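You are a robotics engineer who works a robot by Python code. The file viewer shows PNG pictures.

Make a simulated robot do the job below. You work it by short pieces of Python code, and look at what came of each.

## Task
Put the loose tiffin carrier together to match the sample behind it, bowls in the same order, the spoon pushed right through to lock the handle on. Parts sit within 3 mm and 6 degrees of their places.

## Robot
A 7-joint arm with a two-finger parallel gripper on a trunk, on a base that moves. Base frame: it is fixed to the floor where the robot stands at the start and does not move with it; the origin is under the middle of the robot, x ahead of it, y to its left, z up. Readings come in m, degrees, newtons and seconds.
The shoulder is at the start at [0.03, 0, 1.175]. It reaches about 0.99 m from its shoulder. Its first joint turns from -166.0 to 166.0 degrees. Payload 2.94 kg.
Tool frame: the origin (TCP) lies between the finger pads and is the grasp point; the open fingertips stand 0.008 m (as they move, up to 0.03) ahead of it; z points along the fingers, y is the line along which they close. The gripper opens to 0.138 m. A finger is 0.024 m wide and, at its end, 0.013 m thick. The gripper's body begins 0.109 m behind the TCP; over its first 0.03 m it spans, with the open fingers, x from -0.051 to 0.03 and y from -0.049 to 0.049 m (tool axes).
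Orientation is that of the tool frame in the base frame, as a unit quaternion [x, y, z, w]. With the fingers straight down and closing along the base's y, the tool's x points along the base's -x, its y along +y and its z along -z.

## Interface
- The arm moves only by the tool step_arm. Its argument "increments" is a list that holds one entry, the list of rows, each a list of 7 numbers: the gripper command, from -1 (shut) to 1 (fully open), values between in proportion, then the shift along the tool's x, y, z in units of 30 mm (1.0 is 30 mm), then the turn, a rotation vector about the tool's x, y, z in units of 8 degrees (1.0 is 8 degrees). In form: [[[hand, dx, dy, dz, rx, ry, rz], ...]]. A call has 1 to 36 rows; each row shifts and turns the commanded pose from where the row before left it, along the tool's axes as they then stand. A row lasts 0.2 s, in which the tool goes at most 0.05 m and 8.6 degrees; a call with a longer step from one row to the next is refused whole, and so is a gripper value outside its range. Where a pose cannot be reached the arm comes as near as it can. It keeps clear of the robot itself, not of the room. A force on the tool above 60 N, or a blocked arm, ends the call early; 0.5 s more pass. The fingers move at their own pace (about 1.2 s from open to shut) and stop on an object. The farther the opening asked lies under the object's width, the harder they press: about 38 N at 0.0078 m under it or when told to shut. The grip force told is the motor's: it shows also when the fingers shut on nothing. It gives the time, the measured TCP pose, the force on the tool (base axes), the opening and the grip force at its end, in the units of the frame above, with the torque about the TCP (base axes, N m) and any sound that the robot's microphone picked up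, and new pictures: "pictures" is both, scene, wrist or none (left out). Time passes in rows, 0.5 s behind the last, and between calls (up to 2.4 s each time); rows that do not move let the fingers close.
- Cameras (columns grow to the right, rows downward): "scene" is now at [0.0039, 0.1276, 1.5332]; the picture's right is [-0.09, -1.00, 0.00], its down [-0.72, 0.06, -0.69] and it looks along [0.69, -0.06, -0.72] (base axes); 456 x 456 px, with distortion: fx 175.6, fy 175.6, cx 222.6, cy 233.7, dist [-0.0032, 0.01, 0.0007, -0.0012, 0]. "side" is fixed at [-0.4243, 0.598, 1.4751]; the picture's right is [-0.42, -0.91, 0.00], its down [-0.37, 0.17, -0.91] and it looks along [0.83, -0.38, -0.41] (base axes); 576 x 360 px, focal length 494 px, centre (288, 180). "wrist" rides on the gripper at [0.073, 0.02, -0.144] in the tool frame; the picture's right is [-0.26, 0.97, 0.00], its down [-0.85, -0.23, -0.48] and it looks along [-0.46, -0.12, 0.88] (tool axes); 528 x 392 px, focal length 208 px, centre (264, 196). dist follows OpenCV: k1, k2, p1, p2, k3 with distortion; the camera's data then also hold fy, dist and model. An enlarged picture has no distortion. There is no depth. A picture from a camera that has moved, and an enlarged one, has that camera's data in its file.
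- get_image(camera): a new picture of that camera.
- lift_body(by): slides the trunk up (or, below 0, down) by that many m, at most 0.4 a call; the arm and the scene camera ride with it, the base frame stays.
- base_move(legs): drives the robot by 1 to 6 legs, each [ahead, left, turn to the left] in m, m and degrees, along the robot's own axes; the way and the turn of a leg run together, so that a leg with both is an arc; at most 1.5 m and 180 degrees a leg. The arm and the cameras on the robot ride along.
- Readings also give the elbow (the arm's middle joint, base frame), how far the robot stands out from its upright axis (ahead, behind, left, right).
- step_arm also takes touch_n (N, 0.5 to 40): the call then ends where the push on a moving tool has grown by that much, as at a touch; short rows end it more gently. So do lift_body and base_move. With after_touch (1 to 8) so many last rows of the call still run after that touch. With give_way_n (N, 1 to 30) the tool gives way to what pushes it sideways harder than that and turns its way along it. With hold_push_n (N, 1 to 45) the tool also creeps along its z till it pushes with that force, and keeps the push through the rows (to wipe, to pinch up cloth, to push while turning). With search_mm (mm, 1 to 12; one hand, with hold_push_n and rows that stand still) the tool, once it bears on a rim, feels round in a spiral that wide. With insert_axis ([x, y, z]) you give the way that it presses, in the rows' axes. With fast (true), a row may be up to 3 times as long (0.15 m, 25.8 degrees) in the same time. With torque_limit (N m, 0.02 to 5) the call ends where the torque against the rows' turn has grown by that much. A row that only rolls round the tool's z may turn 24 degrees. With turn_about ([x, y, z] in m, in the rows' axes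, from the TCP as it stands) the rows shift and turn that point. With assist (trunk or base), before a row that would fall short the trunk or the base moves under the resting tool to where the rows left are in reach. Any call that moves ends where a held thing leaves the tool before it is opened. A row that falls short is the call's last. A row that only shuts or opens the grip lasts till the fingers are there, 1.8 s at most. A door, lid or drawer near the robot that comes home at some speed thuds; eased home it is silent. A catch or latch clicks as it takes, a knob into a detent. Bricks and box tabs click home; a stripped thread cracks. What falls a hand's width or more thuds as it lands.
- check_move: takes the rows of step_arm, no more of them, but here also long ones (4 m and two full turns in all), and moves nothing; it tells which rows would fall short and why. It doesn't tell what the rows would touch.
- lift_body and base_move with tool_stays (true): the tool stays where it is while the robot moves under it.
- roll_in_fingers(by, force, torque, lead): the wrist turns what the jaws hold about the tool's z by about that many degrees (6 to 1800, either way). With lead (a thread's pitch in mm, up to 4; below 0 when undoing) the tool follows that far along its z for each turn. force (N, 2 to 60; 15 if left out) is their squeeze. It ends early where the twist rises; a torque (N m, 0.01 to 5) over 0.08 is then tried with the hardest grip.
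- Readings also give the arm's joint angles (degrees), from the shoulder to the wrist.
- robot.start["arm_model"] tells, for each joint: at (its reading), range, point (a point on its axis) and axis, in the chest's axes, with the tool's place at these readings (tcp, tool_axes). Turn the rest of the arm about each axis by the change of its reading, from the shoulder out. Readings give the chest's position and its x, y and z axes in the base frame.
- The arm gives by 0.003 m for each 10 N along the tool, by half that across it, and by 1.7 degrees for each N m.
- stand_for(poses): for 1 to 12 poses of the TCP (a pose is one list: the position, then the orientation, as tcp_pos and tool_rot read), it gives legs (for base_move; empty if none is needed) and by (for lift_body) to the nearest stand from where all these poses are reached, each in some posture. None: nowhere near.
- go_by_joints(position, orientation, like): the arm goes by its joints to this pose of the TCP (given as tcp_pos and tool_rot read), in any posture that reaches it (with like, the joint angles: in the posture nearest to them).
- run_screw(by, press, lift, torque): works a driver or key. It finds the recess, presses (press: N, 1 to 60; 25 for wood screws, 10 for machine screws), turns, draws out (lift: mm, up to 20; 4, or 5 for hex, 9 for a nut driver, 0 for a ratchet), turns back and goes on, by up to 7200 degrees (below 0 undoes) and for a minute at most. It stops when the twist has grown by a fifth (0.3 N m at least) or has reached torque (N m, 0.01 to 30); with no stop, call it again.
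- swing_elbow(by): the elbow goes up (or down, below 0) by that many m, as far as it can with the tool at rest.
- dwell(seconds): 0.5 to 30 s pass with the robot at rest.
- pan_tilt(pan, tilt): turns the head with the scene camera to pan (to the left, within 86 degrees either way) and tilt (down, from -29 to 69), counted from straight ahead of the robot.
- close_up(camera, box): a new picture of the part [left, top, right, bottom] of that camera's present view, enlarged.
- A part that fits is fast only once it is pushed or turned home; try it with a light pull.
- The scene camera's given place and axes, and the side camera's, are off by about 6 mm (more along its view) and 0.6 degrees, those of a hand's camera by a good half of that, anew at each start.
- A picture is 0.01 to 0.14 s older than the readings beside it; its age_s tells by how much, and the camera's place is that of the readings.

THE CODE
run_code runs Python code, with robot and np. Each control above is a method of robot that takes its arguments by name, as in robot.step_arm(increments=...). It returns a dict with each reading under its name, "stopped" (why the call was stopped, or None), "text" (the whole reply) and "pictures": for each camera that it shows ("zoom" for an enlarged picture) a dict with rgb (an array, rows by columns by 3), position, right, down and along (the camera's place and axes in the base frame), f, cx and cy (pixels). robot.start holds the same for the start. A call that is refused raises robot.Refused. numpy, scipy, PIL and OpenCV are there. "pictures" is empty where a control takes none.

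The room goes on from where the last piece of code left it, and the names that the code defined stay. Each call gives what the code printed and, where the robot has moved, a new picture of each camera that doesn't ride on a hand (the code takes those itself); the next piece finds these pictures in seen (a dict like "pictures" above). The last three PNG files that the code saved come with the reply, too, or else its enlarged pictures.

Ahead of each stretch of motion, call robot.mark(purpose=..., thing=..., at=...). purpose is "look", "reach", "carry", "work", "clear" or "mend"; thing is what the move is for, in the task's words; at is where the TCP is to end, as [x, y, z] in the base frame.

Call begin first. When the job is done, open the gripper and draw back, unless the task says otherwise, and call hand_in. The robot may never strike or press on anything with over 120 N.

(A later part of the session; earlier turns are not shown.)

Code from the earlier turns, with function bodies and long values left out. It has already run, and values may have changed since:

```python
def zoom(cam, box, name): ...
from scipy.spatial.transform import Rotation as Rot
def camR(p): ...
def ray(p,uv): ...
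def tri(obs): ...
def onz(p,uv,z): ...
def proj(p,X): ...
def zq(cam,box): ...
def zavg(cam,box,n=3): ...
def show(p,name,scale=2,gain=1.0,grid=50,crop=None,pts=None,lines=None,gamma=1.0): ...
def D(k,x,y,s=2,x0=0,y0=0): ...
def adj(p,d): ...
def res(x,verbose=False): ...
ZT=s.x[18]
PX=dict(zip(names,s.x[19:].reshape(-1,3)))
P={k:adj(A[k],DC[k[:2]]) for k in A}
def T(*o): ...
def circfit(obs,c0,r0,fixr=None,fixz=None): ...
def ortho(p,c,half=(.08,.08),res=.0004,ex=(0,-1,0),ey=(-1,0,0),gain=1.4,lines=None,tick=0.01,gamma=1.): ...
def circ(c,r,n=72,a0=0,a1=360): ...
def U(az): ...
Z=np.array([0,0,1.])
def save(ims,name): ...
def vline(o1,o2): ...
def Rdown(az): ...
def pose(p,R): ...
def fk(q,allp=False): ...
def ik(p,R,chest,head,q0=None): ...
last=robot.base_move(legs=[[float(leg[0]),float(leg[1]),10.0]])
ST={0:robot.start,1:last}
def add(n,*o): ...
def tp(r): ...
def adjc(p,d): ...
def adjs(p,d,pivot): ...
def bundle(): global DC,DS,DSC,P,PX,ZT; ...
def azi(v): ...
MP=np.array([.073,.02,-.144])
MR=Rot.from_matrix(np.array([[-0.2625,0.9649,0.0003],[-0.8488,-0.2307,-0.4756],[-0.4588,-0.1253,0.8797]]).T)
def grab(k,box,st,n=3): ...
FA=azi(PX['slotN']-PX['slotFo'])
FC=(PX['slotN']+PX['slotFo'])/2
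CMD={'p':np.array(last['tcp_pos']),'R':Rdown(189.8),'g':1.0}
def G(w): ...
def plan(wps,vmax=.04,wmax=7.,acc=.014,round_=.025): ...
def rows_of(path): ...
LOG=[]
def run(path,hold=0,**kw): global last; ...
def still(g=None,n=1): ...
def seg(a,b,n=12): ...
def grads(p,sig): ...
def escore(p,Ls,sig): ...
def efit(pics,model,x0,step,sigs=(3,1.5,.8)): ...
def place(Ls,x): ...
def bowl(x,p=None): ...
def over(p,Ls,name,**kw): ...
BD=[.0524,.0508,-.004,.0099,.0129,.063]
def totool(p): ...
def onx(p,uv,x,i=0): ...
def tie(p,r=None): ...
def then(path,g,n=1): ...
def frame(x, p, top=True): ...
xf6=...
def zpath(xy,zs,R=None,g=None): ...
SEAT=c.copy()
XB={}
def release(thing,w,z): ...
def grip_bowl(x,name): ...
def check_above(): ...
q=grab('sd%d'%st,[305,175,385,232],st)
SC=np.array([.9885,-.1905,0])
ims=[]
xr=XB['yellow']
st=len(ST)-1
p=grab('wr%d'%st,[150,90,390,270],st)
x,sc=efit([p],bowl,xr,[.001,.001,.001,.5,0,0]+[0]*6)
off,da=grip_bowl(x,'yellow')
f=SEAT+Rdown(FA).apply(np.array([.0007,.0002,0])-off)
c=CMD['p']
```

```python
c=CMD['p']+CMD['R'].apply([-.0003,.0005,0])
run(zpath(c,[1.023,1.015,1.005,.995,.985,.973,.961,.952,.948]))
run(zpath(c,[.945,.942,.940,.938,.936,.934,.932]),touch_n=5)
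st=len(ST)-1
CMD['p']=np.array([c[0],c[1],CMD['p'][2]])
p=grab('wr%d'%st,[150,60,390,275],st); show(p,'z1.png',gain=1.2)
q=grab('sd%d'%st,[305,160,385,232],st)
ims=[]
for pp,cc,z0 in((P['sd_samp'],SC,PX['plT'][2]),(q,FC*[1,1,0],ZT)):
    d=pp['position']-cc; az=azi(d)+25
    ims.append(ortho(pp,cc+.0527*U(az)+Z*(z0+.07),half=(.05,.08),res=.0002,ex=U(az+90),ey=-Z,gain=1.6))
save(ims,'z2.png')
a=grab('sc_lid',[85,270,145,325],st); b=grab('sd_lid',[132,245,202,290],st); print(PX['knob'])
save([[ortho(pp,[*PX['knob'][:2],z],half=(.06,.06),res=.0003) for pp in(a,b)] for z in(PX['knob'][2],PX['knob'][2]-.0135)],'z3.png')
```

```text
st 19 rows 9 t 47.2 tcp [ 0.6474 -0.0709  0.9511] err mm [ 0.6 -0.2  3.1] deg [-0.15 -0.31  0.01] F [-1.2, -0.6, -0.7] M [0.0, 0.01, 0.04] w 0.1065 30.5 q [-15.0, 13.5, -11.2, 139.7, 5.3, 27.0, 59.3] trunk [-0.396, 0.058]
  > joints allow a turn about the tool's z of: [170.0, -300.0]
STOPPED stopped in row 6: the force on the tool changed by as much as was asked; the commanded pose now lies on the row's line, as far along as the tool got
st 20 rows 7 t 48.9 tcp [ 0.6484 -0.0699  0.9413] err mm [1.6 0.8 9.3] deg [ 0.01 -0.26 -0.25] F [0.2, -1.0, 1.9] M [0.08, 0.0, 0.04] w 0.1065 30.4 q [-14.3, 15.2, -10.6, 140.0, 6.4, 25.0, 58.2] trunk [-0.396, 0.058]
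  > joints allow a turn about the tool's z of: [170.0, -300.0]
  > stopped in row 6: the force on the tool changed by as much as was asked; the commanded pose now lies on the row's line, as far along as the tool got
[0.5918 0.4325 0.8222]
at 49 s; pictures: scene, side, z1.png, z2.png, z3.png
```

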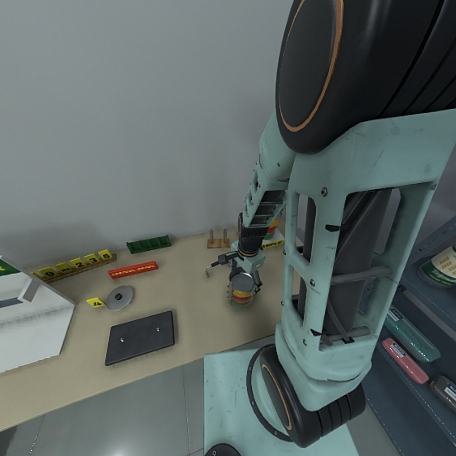

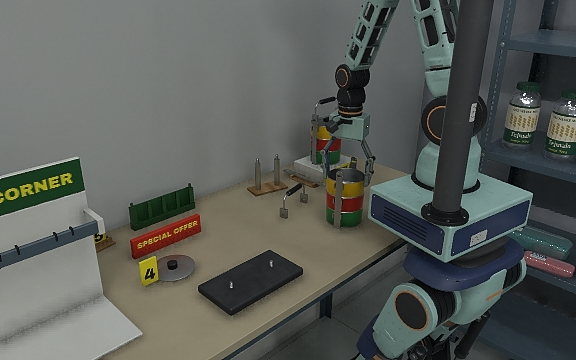

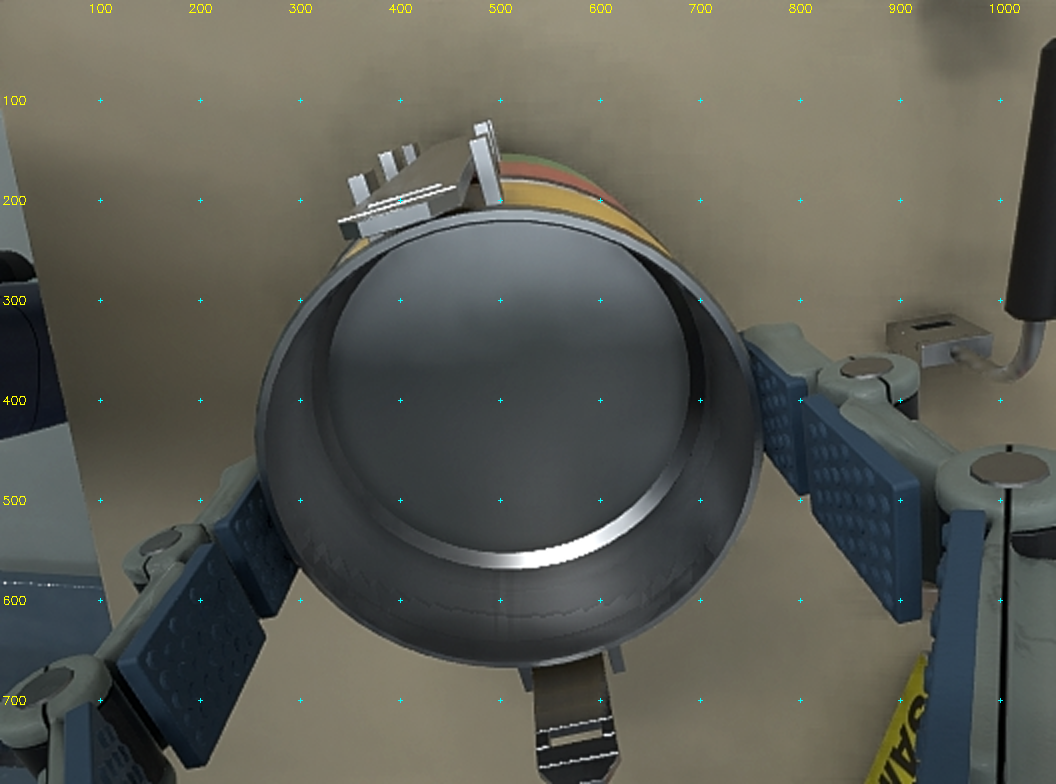

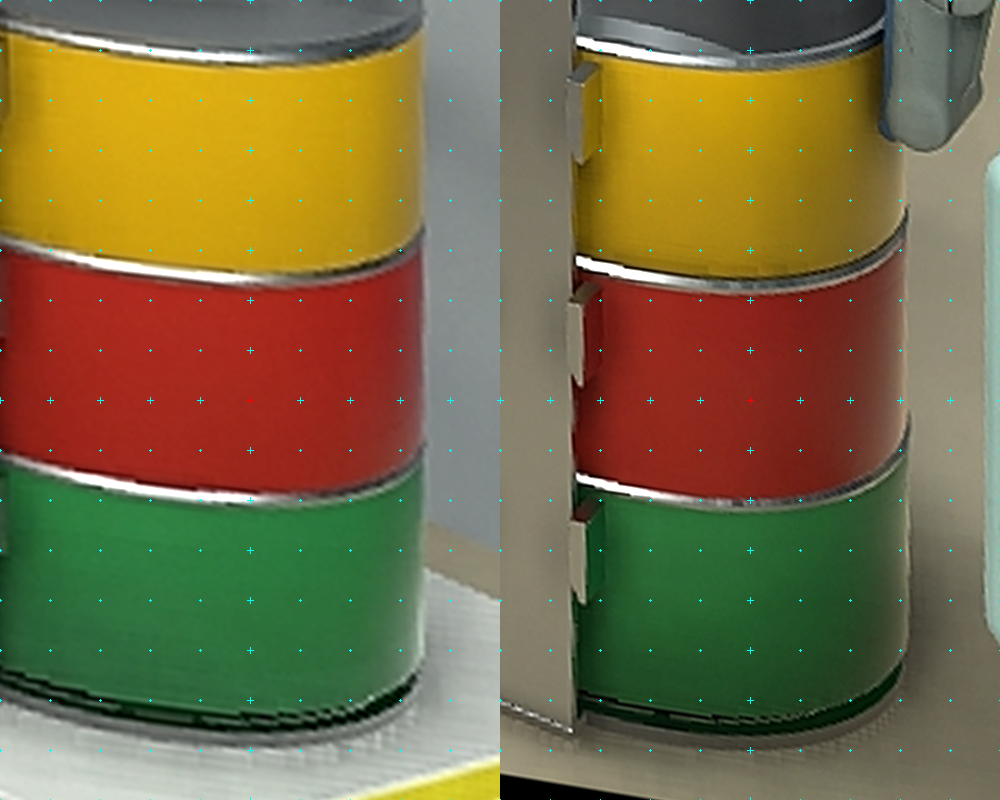

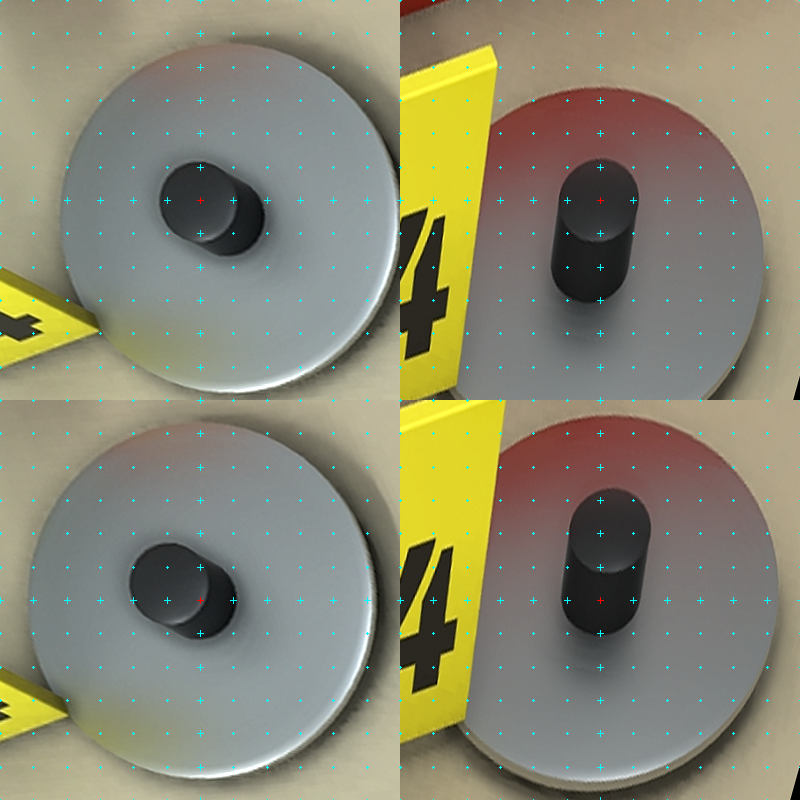

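```python
CH=np.mean([ST[i]['chest position'] for i in range(1,len(ST))],0); HD=np.mean([azi(ST[i]['chest axes'][0]) for i in range(1,len(ST))]); print(CH,HD)
def fkw(r):
    p,R=fk(np.array(r['joint angles'])); Rb=Rot.from_euler('z',HD,degrees=True); return Rb.apply(p)+CH,Rb*Rot.from_matrix(R)
for i,(cm,r) in enumerate(LOG):
    p,R=fkw(r); print(i+2,p,((p-cm['p'])*1000).round(1),((r['tcp_pos']-p)*1000).round(1),np.degrees((R*cm['R'].inv()).as_rotvec()).round(2))
show(grab('sd20b',[320,172,370,212],20),'z1.png',gain=1.5); show(grab('sc20b',[222,268,262,308],20),'z2.png',gain=1.5)
```

```text
[ 0.3207 -0.1499  1.176 ] 9.785862735395384
2 [ 0.7932 -0.3462  0.8856] [-1.  -0.7  0.6] [ 1.1  0.1 -0.4] [ 0.09  0.18 -0.05]
3 [ 0.8513 -0.2746  0.8825] [ 1.  -0.9  0.5] [ 0.8  1.9 -1. ] [-0.07 -0.03 -0.24]
4 [ 0.851  -0.2732  0.8849] [0.7 0.5 2.9] [-1.1  0.6 -0.8] [ 0.01 -0.16 -0.25]
5 [ 0.8509 -0.2731  0.8495] [1.7 0.4 1.5] [ 0.3  0.3 -1.8] [ 0.06 -0.04 -0.11]
6 [ 0.646  -0.0706  1.0287] [0.4 0.7 1.7] [ 0.3 -0.2  0. ] [ 0.08 -0.1   0.27]
7 [ 0.6482 -0.0729  0.8667] [ 1.2 -1.3  0.7] [-0.1  0.5 -1.2] [ 0.05 -0.21  0.28]
8 [ 0.6468 -0.0708  0.8527] [-0.7 -0.8  0.3] [ 0.7  0.8 -0.3] [ 0.03 -0.09  0.31]
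9 [ 0.645  -0.07    1.0025] [-1.   0.5  2.5] [ 0.7 -0.5 -1.4] [ 0.04 -0.16  0.27]
10 [0.6494 0.2454 0.8829] [1.3 0.8 0.9] [-0.1  1.  -1.6] [-0.14  0.03  0.18]
11 [0.6477 0.2447 0.8493] [0.7 0.8 1.3] [ 1.2  0.1 -2.8] [-0.12  0.03 -0.2 ]
12 [ 0.6458 -0.071   1.0272] [-0.3 -0.3  0.2] [ 1.1 -0.6 -0.6] [-0.09  0.05 -0.02]
13 [ 0.6458 -0.0703  0.9045] [-0.3  0.3  0.5] [ 0.5  0.5 -1. ] [-0.11  0.   -0.08]
14 [ 0.6462 -0.0701  0.8956] [-1.1  0.5  0.4] [ 1.1 -0.5 -0.4] [-0.14 -0.    0.01]
15 [ 0.6461 -0.07    1.0019] [-0.   0.6  1.9] [ 0.4 -0.1 -0.6] [-0.11 -0.13  0.  ]
16 [0.8066 0.2302 0.8812] [-0.8 -0.4 -0.8] [1.4 0.5 0.4] [ 0.04  0.27 -0.01]
17 [0.8096 0.2307 0.8491] [ 0.7 -0.3  1.1] [-0.3  0.9 -0.7] [ 0.14 -0.2  -0.18]
18 [ 0.6455 -0.0712  1.0278] [-0.7 -0.5  0.8] [ 1.2  1.8 -0.5] [-0.22 -0.1  -0.12]
19 [ 0.6471 -0.0703  0.9504] [0.3 0.4 2.4] [ 0.3 -0.6  0.7] [-0.16 -0.2  -0.06]
20 [ 0.647  -0.0702  0.9403] [-1.4 -0.3 -1. ] [1.4 0.3 1. ] [-0.02 -0.2  -0.08]
at 49 s; pictures: z1.png, z2.png
```

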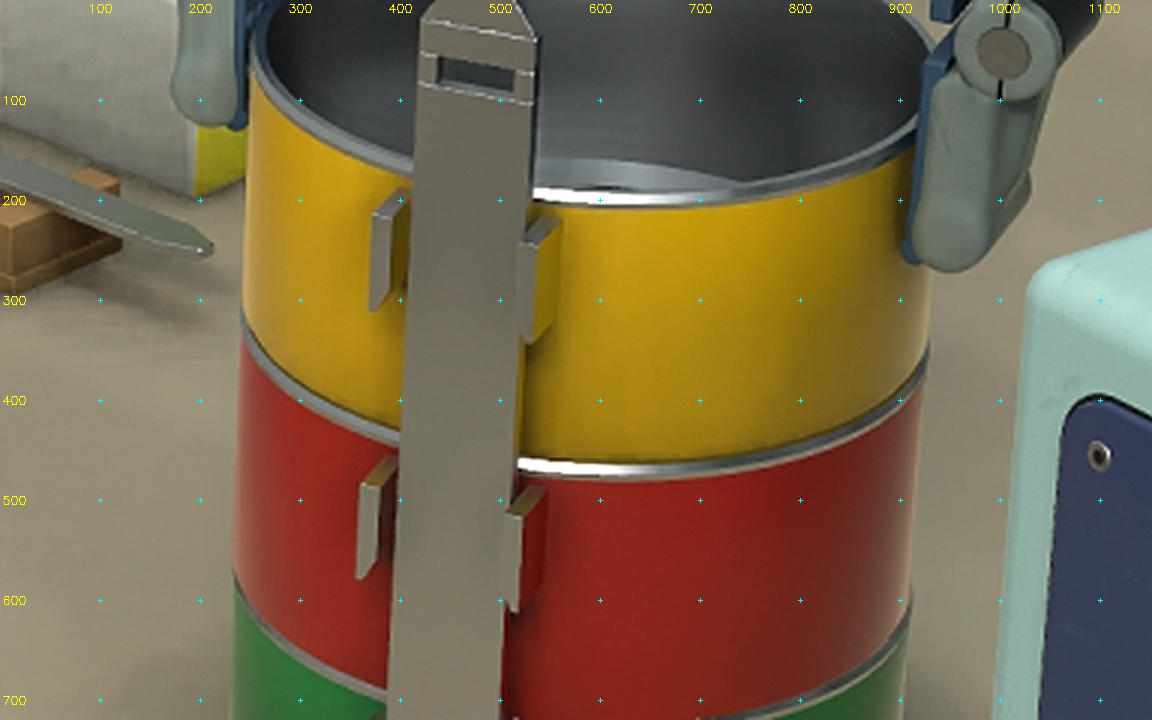

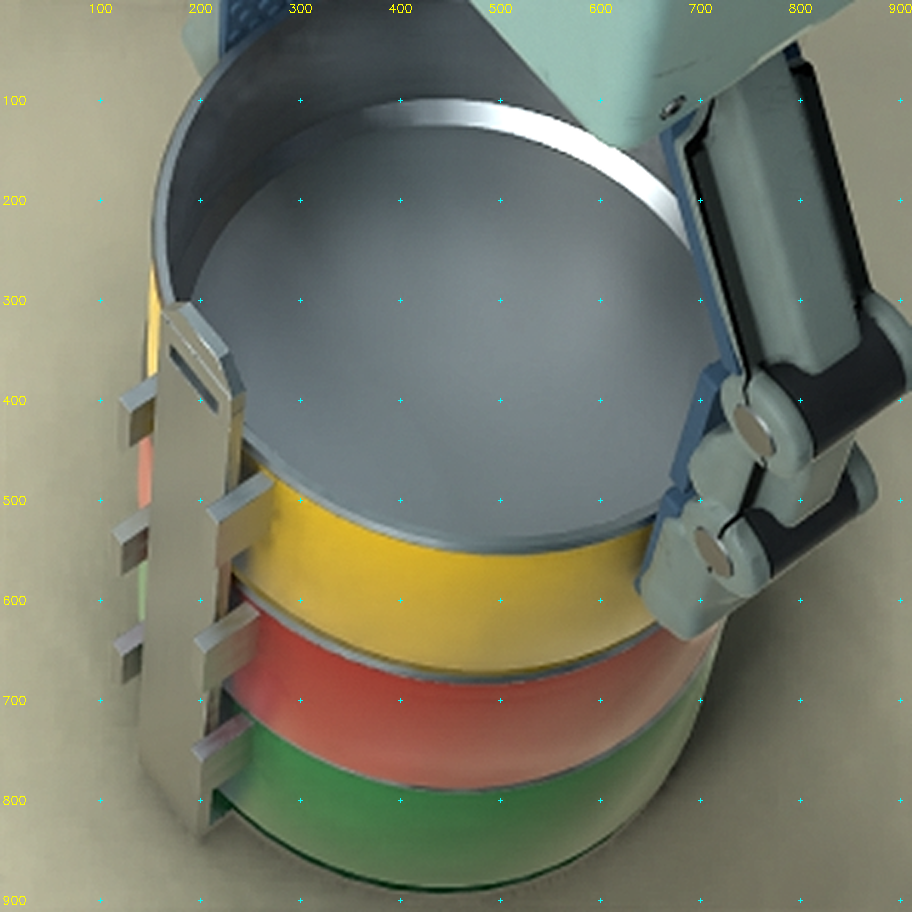

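```python
FKO=np.mean([np.array(r['tcp_pos'])-fkw(r)[0] for _,r in LOG],0); print(FKO)
def now(r=None):
    r=r or last; p,R=fkw(r); t,Q=tp(r)
    return .8*(p+FKO)+.2*t, Rot.concatenate([R,Q]).mean()
def tie(p,r):
    if 'raw' not in p: p['raw']={k:np.array(p[k]) for k in('position','right','down','along')}
    t,R=now(r); R=Rot.concatenate([R,R,Rot.from_matrix(camR(p['raw']).T)*MR.inv()]).mean(); C=(R*MR).as_matrix().T
    p['position']=t+R.apply(MP); p['right'],p['down'],p['along']=C; p['tool']=(t,R); return p
CMD['p'][2]=.9392
release('yellow bowl',.124,1.0)
p=grab('wr21',[130,50,400,250],len(ST)-1)
K=PX['knob']; robot.mark(purpose='reach',thing='lid',at=[float(K[0]),float(K[1]),.8415])
c=CMD['p']
run(plan([([c[0],c[1]+.03,1.015],None,None),([.635,.07,1.015],None,G(.115)),([K[0],K[1]-.01,.945],None,G(.046)),([K[0],K[1],.91],None,None),([K[0],K[1],.872],None,None)],round_=.016,acc=.011,vmax=.045))
st=len(ST)-1
p=grab('wr%d'%st,[150,80,390,260],st); show(p,'z1.png',gain=1.2)
save([ortho(p,[*K[:2],z],half=(.06,.06),res=.00025,ex=U(FA-90),ey=U(FA+180),gain=1.2) for z in(K[2],K[2]-.0135)],'z2.png')
show(grab('sd%d'%st,[125,220,215,290],st),'z3.png',gain=1.5); print(now()[0])
```

```text
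[ 0.0006  0.0004 -0.0007]
st 21 rows 5 t 50.6 tcp [ 0.6476 -0.0697  1.0006] err mm [0.8 1.  0.6] deg [-0.05 -0.1   0.01] F [0.3, -0.6, -0.3] M [-0.01, 0.01, 0.03] w 0.1234 0.1 q [-16.3, 5.6, -12.3, 137.3, 2.0, 37.3, 62.4] trunk [-0.396, 0.058]
  > joints allow a turn about the tool's z of: [110.0, -240.0]
st 22 rows 17 t 54.4 tcp [0.5938 0.434  0.8729] err mm [2.  1.5 0.9] deg [ 0.01 -0.26 -0.09] F [-0.2, 1.1, -0.2] M [-0.01, 0.01, -0.01] w 0.0458 0.1 q [-57.1, 59.6, 0.6, 67.6, -0.9, 52.8, 118.0] trunk [-0.396, 0.058]
  > joints allow a turn about the tool's z of: [80.0, -320.0]
[0.5944 0.4335 0.8719]
at 54 s; pictures: scene, side, z1.png, z2.png, z3.png
```

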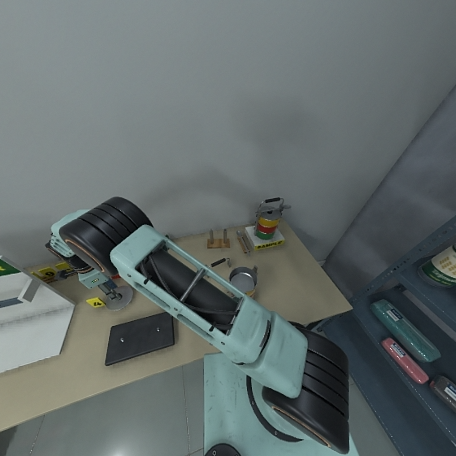

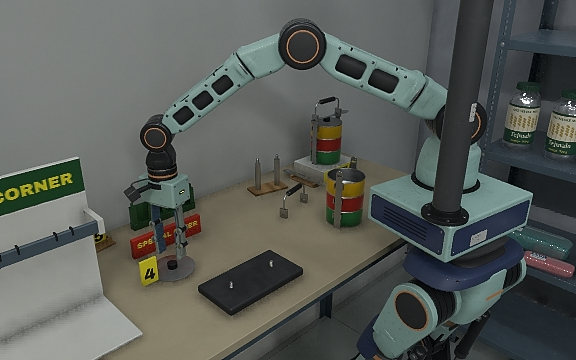

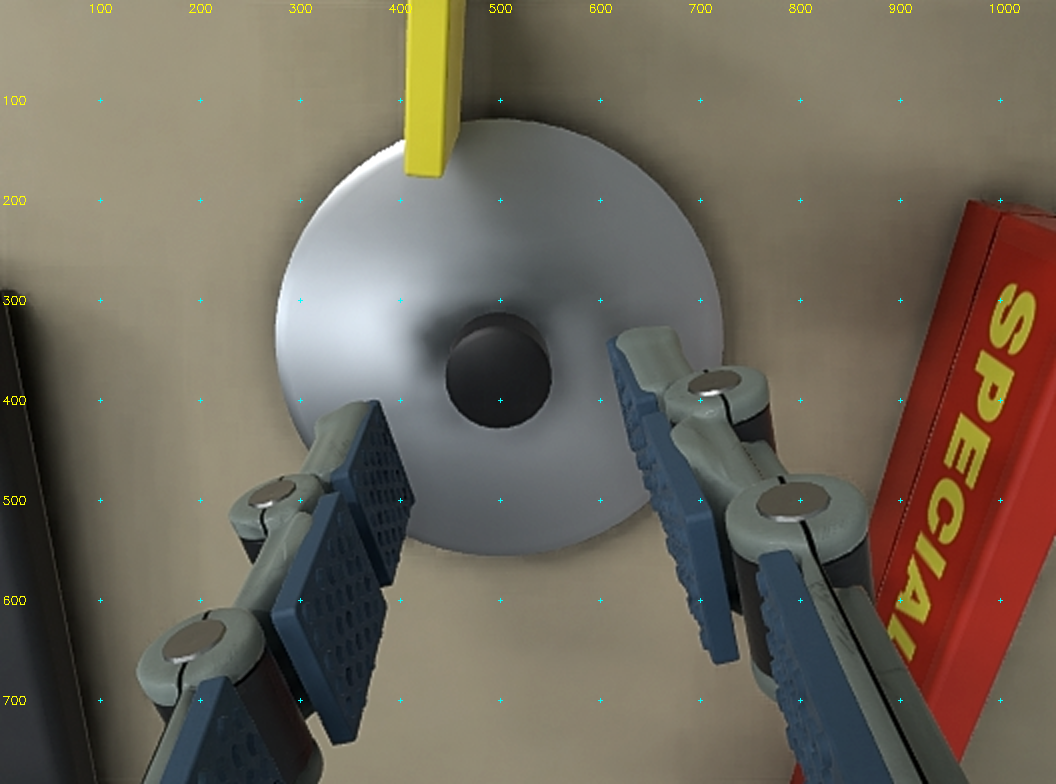

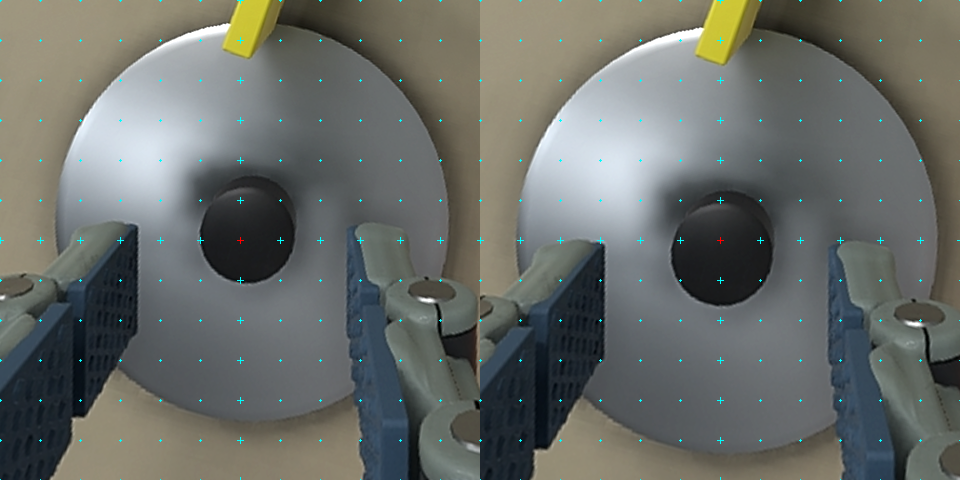

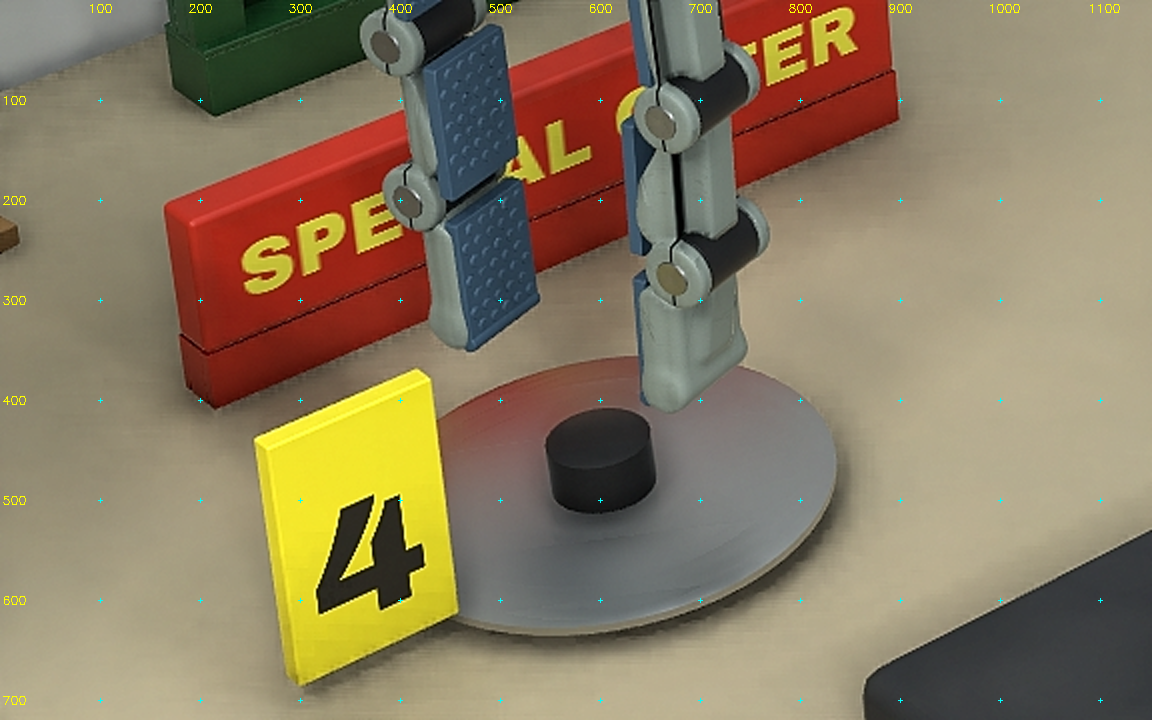

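```python
q=totool(P['wr22']); a,b=onx(q,(608/2,343/2),.012),onx(q,(377/2,401/2),.012); print(a,b)
def lid(x,p=None): return place([circ([0,0,0],x[6],160),circ([0,0,x[8]],x[7],60)],x)
xl,sc=efit([P['wr22']],lid,[*(K+.0018*U(40)+.0005*U(130))[:2],.8085,0,0,0,.0527,.0118,.0135],[.0005,.0005,0,0,0,0,.0003,.0003,.0005],sigs=(1.5,.8)); print(xl,sc)
t,R=now(); d=xl[:3]-t; print(R.inv().apply(d))
tg=CMD['p']+d-.0002*U(40); tg[2]=.8115+max(a[2],b[2])+.001; print(tg)
run(plan([(tg,None,None)],acc=.007))
p=grab('wr23',[150,80,390,260],23)
x,sc=efit([p],lid,xl,[.001,.001,.001]+[0]*6); print(x[:3],sc,p['tool'][1].inv().apply(x[:3]-p['tool'][0]))
over(p,lid(x),'z1.png',gain=1.2); show(grab('sd23',[135,235,205,290],23),'z2.png',gain=1.5)
```

```text
[0.012  0.0236 0.0257] [ 0.012  -0.0233  0.0273]
[0.593  0.4336 0.8085 0.     0.     0.     0.053  0.0121 0.0109] 1.4089475843570158
[ 0.0011 -0.0012  0.0633]
[0.5902 0.4324 0.8398]
st 23 rows 4 t 55.7 tcp [0.5928 0.4342 0.8408] err mm [2.6 1.8 1. ] deg [ 0.11 -0.3  -0.09] F [0.2, -0.1, -0.2] M [0.02, -0.02, -0.01] w 0.0458 0.0 q [-57.4, 62.6, 0.4, 67.3, -0.8, 50.0, 118.1] trunk [-0.396, 0.058]
  > joints allow a turn about the tool's z of: [80.0, -320.0]
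[0.593  0.4339 0.8091] 1.2748554549420599 [0.0002 0.0005 0.0313]
at 56 s; pictures: scene, side, z1.png, z2.png
```

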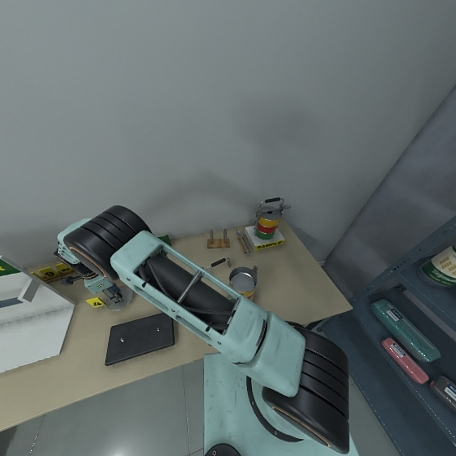

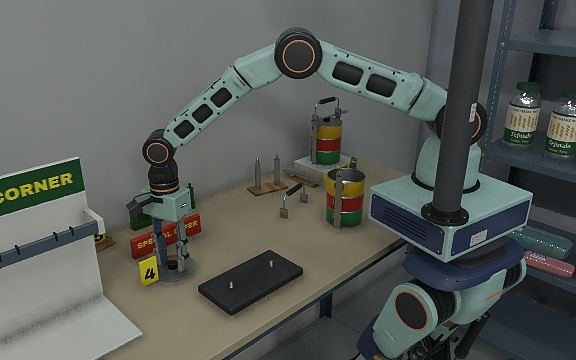

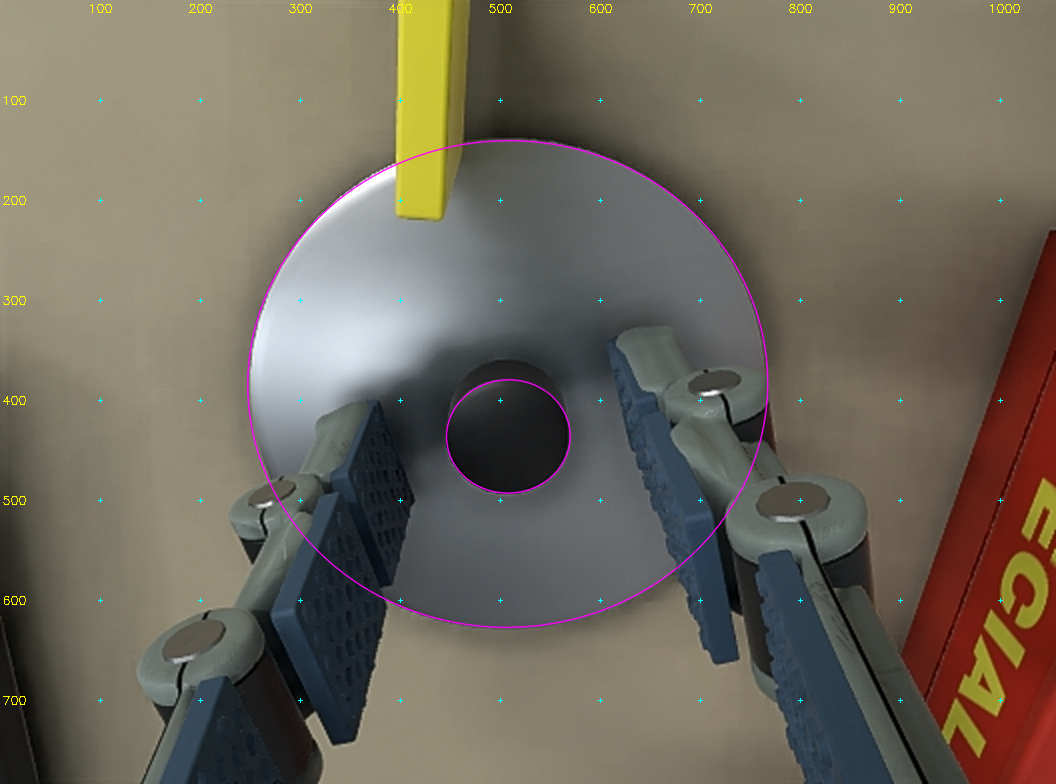

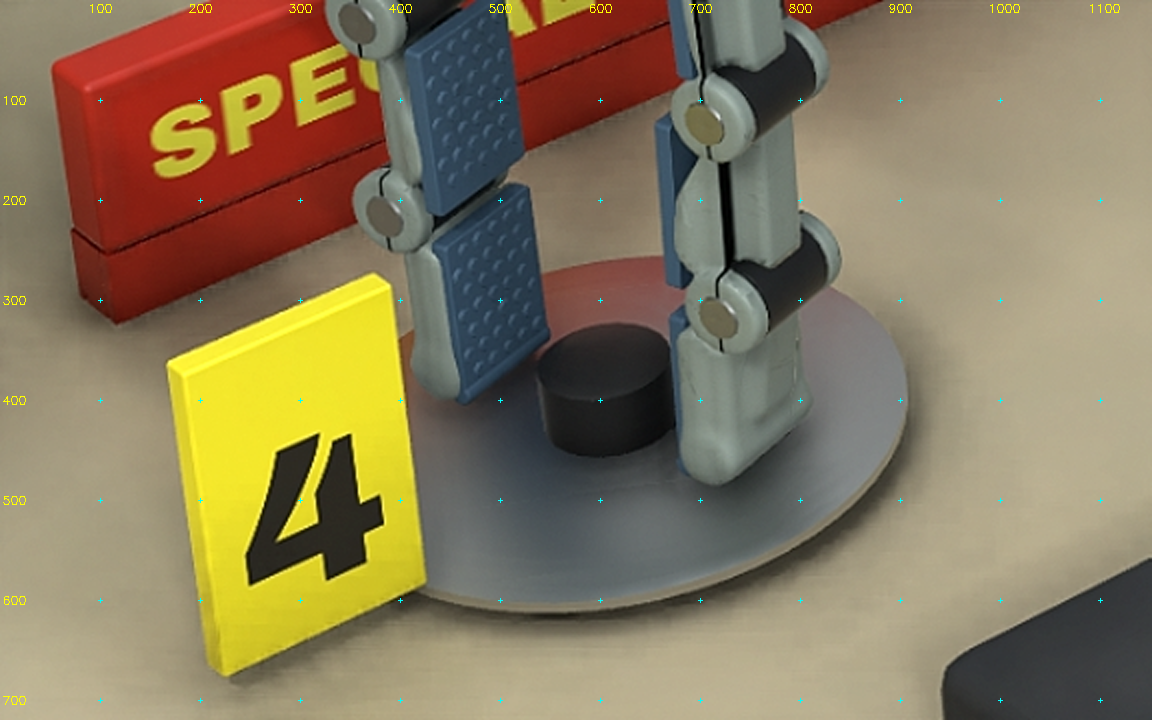

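```python
xy,sc=efit([P['wr21']],bowl,[.647,-.0703,.938,130,0,0]+BD,[.001,.001,.001,1,0,0]+[0]*6); print('yellow',xy[:4],sc)
xf21,sc=efit([P['wr21']],frame,xf6,[.0005,.0005,0,.2,0,0]+[0]*8,sigs=(2,1.2,.8)); print('frame',xf21[:4],sc)
over(P['wr21'],bowl(xy)+frame(xf21,P['wr21']),'z3.png',gain=1.2)
run(still(G(.016)))
p=grab('wr24',[150,80,390,260],24)
x,sc=efit([p],lid,x,[.001,.001,.001]+[0]*6); off=p['tool'][1].inv().apply(x[:3]-p['tool'][0]); print(x[:3],sc,off)
assert last['gripper_force']>15 and np.abs(off[:2]).max()<.002 and np.linalg.norm(xy[:2]-FC[:2])<.003
f=xy[:3]-CMD['R'].apply(off)-np.array([.0006,.0005,0]); print(f)
robot.mark(purpose='carry',thing='lid',at=[float(f[0]),float(f[1]),0.972])
c=CMD['p']
run(plan([(c-.008*U(130)+.012*Z,None,None),([.61,.39,.91],None,None),([.642,.09,1.035],None,None),([f[0],f[1],1.04],None,None),([f[0],f[1],1.017],None,None)],round_=.012,acc=.009,vmax=.045)+zpath(f,[1.011,1.002,.993,.987,.984]))
st=len(ST)-1
p=grab('wr%d'%st,[150,80,390,270],st); t,R=p['tool']
x,sc=efit([p],lid,np.r_[t+R.apply(off),x[3:]],[.001,.001,.001]+[0]*6); print(x[:3],sc,R.inv().apply(x[:3]-t),'to bowl',R.inv().apply(xy[:3]-x[:3]))
over(p,lid(x)+frame(xf21,p),'z1.png',gain=1.2); a=grab('sc%d'%st,[222,260,266,304],st); over(a,lid(x)+bowl(xy),'z2.png',gain=1.4)
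```

```text
yellow [  0.6474  -0.0692   0.9394 129.8606] 1.5461915203855179
frame [  0.6471  -0.0698   0.9586 129.6851] 1.3790606550922957
st 24 rows 1 t 56.8 tcp [0.593  0.4342 0.8407] err mm [2.8 1.8 0.9] deg [ 0.11 -0.3  -0.09] F [0.1, -0.3, 0.2] M [-0.03, 0.04, 0.01] w 0.024 33.6 q [-57.4, 62.6, 0.4, 67.2, -0.8, 50.0, 118.1] trunk [-0.396, 0.058]
  > mean force: [-0.05, 0.06, -0.12]
  > joints allow a turn about the tool's z of: [80.0, -320.0]
[0.593  0.4342 0.8091] 1.294671361998123 [0.0002 0.0001 0.0317]
[ 0.6468 -0.0699  0.9711]
st 25 rows 23 t 61.9 tcp [ 0.6483 -0.069   0.9865] err mm [1.5 0.9 2.5] deg [-0.21  0.1  -0.09] F [-0.2, 0.1, -0.1] M [-0.01, 0.0, 0.0] w 0.024 33.0 q [-15.8, 7.9, -11.7, 138.1, 2.6, 34.3, 61.9] trunk [-0.396, 0.058]
  > joints allow a turn about the tool's z of: [170.0, -240.0]
[ 0.6479 -0.0685  0.9544] 1.1437523382619972 [0.0003 0.0002 0.0309] to bowl [-0.0002 -0.0009  0.015 ]
at 62 s; pictures: scene, side, z3.png, z1.png, z2.png
```

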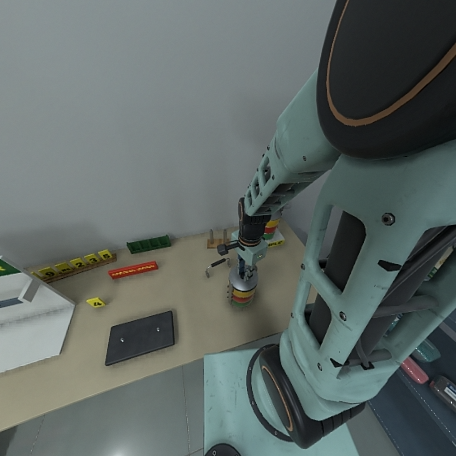

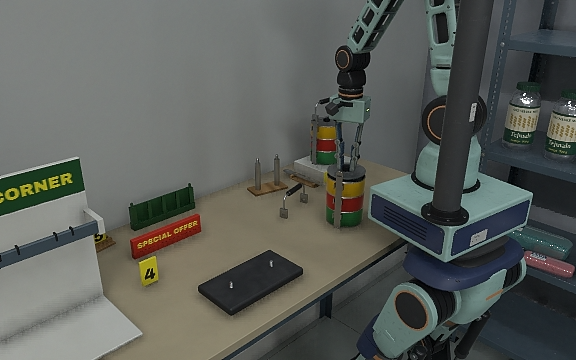

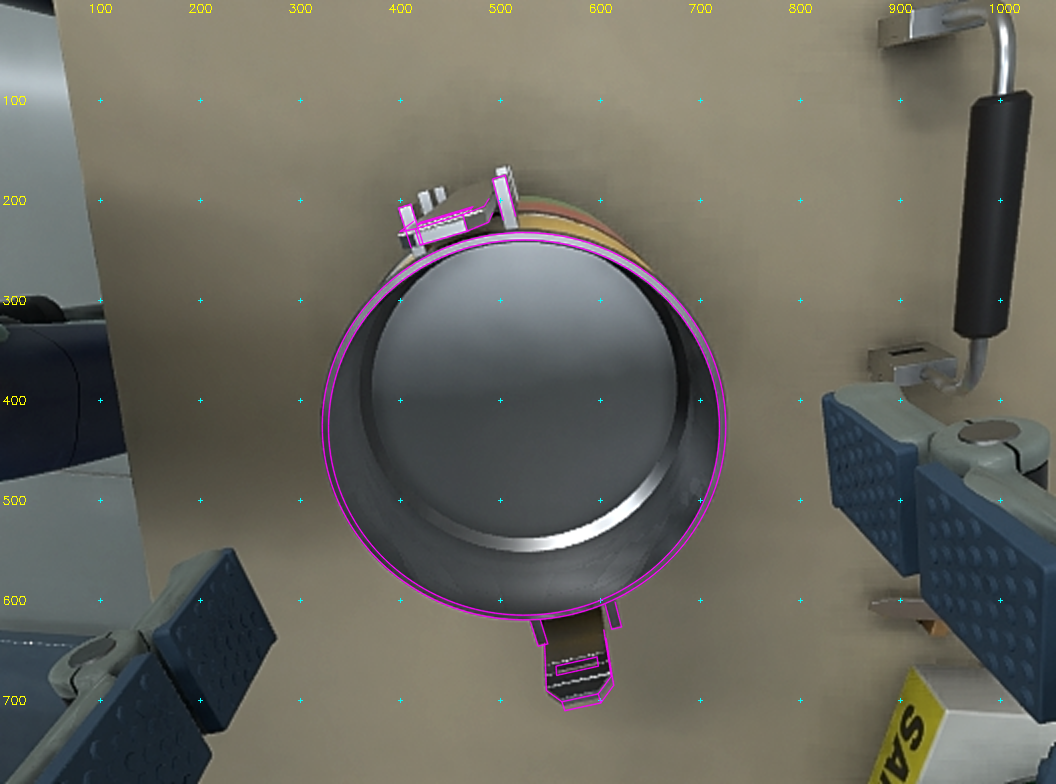

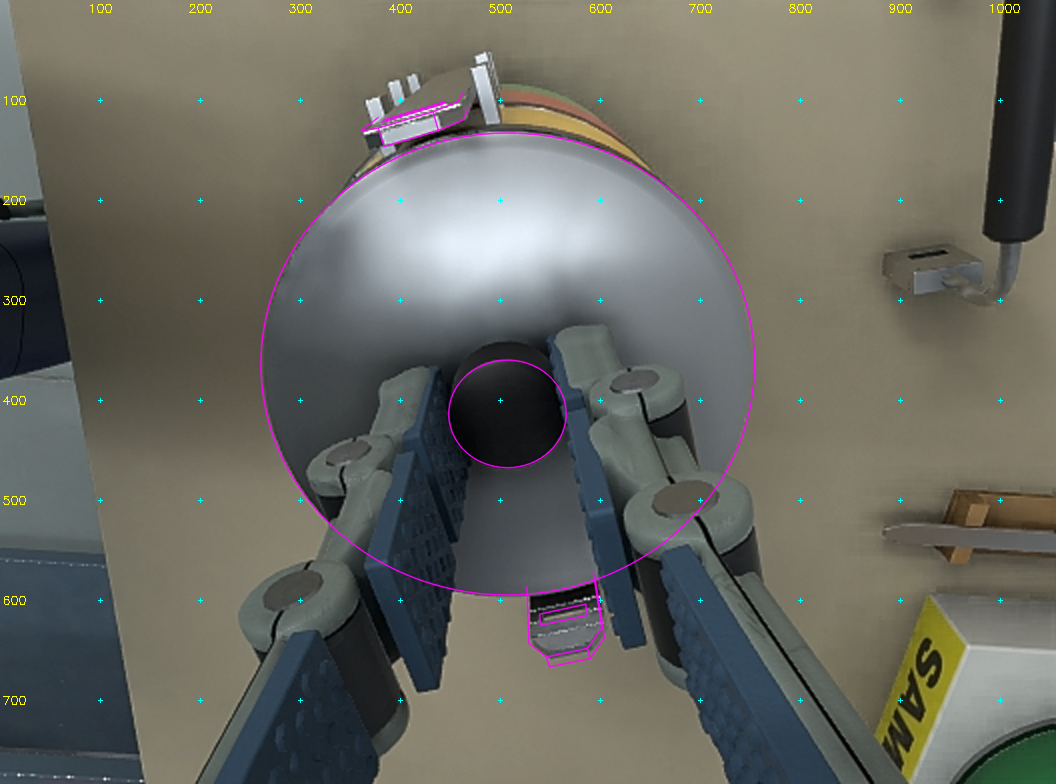

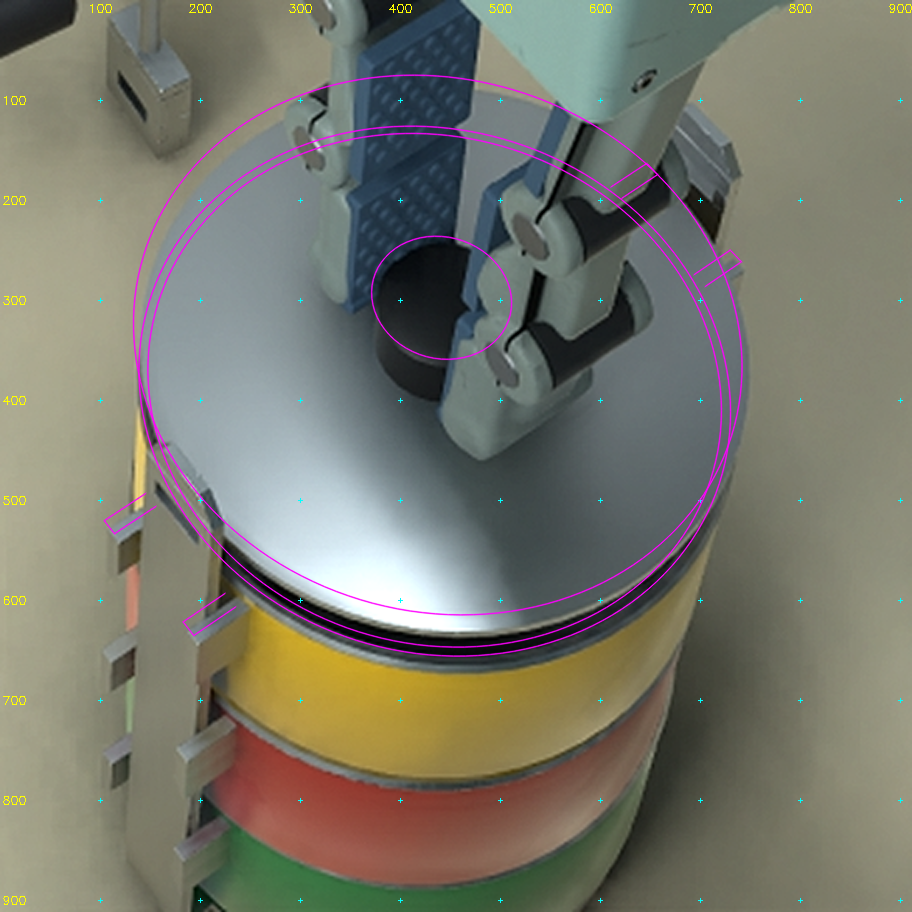

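```python
c=CMD['p']+CMD['R'].apply([-.0002,-.0008,0])
run(zpath(c,[.981,.978,.975,.973,.971,.969,.967,.965]),touch_n=5)
st=len(ST)-1; CMD['p']=np.array([c[0],c[1],now()[0][2]-.0005]); print(now()[0])
q=grab('sd%d'%st,[305,160,385,232],st)
ims=[]
for pp,cc,z0 in((P['sd_samp'],SC,PX['plT'][2]),(q,FC*[1,1,0],ZT)):
    d=pp['position']-cc; az=azi(d)+25
    ims.append(ortho(pp,cc+.0527*U(az)+Z*(z0+.13),half=(.05,.06),res=.0002,ex=U(az+90),ey=-Z,gain=1.6))
save(ims,'z1.png')
show(grab('sd%db'%st,[320,160,370,195],st),'z2.png',gain=1.5); show(grab('sc%d'%st,[222,262,266,306],st),'z3.png',gain=1.4)
```

```text
STOPPED stopped in row 7: the force on the tool changed by as much as was asked; the commanded pose now lies on the row's line, as far along as the tool got
st 26 rows 8 t 63.7 tcp [ 0.6473 -0.0707  0.9746] err mm [ 1.  -0.1  9.6] deg [-0.1   0.05 -0.09] F [-0.1, -0.1, 0.8] M [0.05, -0.04, -0.02] w 0.024 33.5 q [-15.3, 9.7, -11.5, 138.8, 3.6, 31.8, 60.8] trunk [-0.396, 0.057]
  > joints allow a turn about the tool's z of: [170.0, -300.0]
  > stopped in row 7: the force on the tool changed by as much as was asked; the commanded pose now lies on the row's line, as far along as the tool got
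[ 0.6474 -0.0699  0.9732]
at 64 s; pictures: scene, side, z1.png, z2.png, z3.png
```

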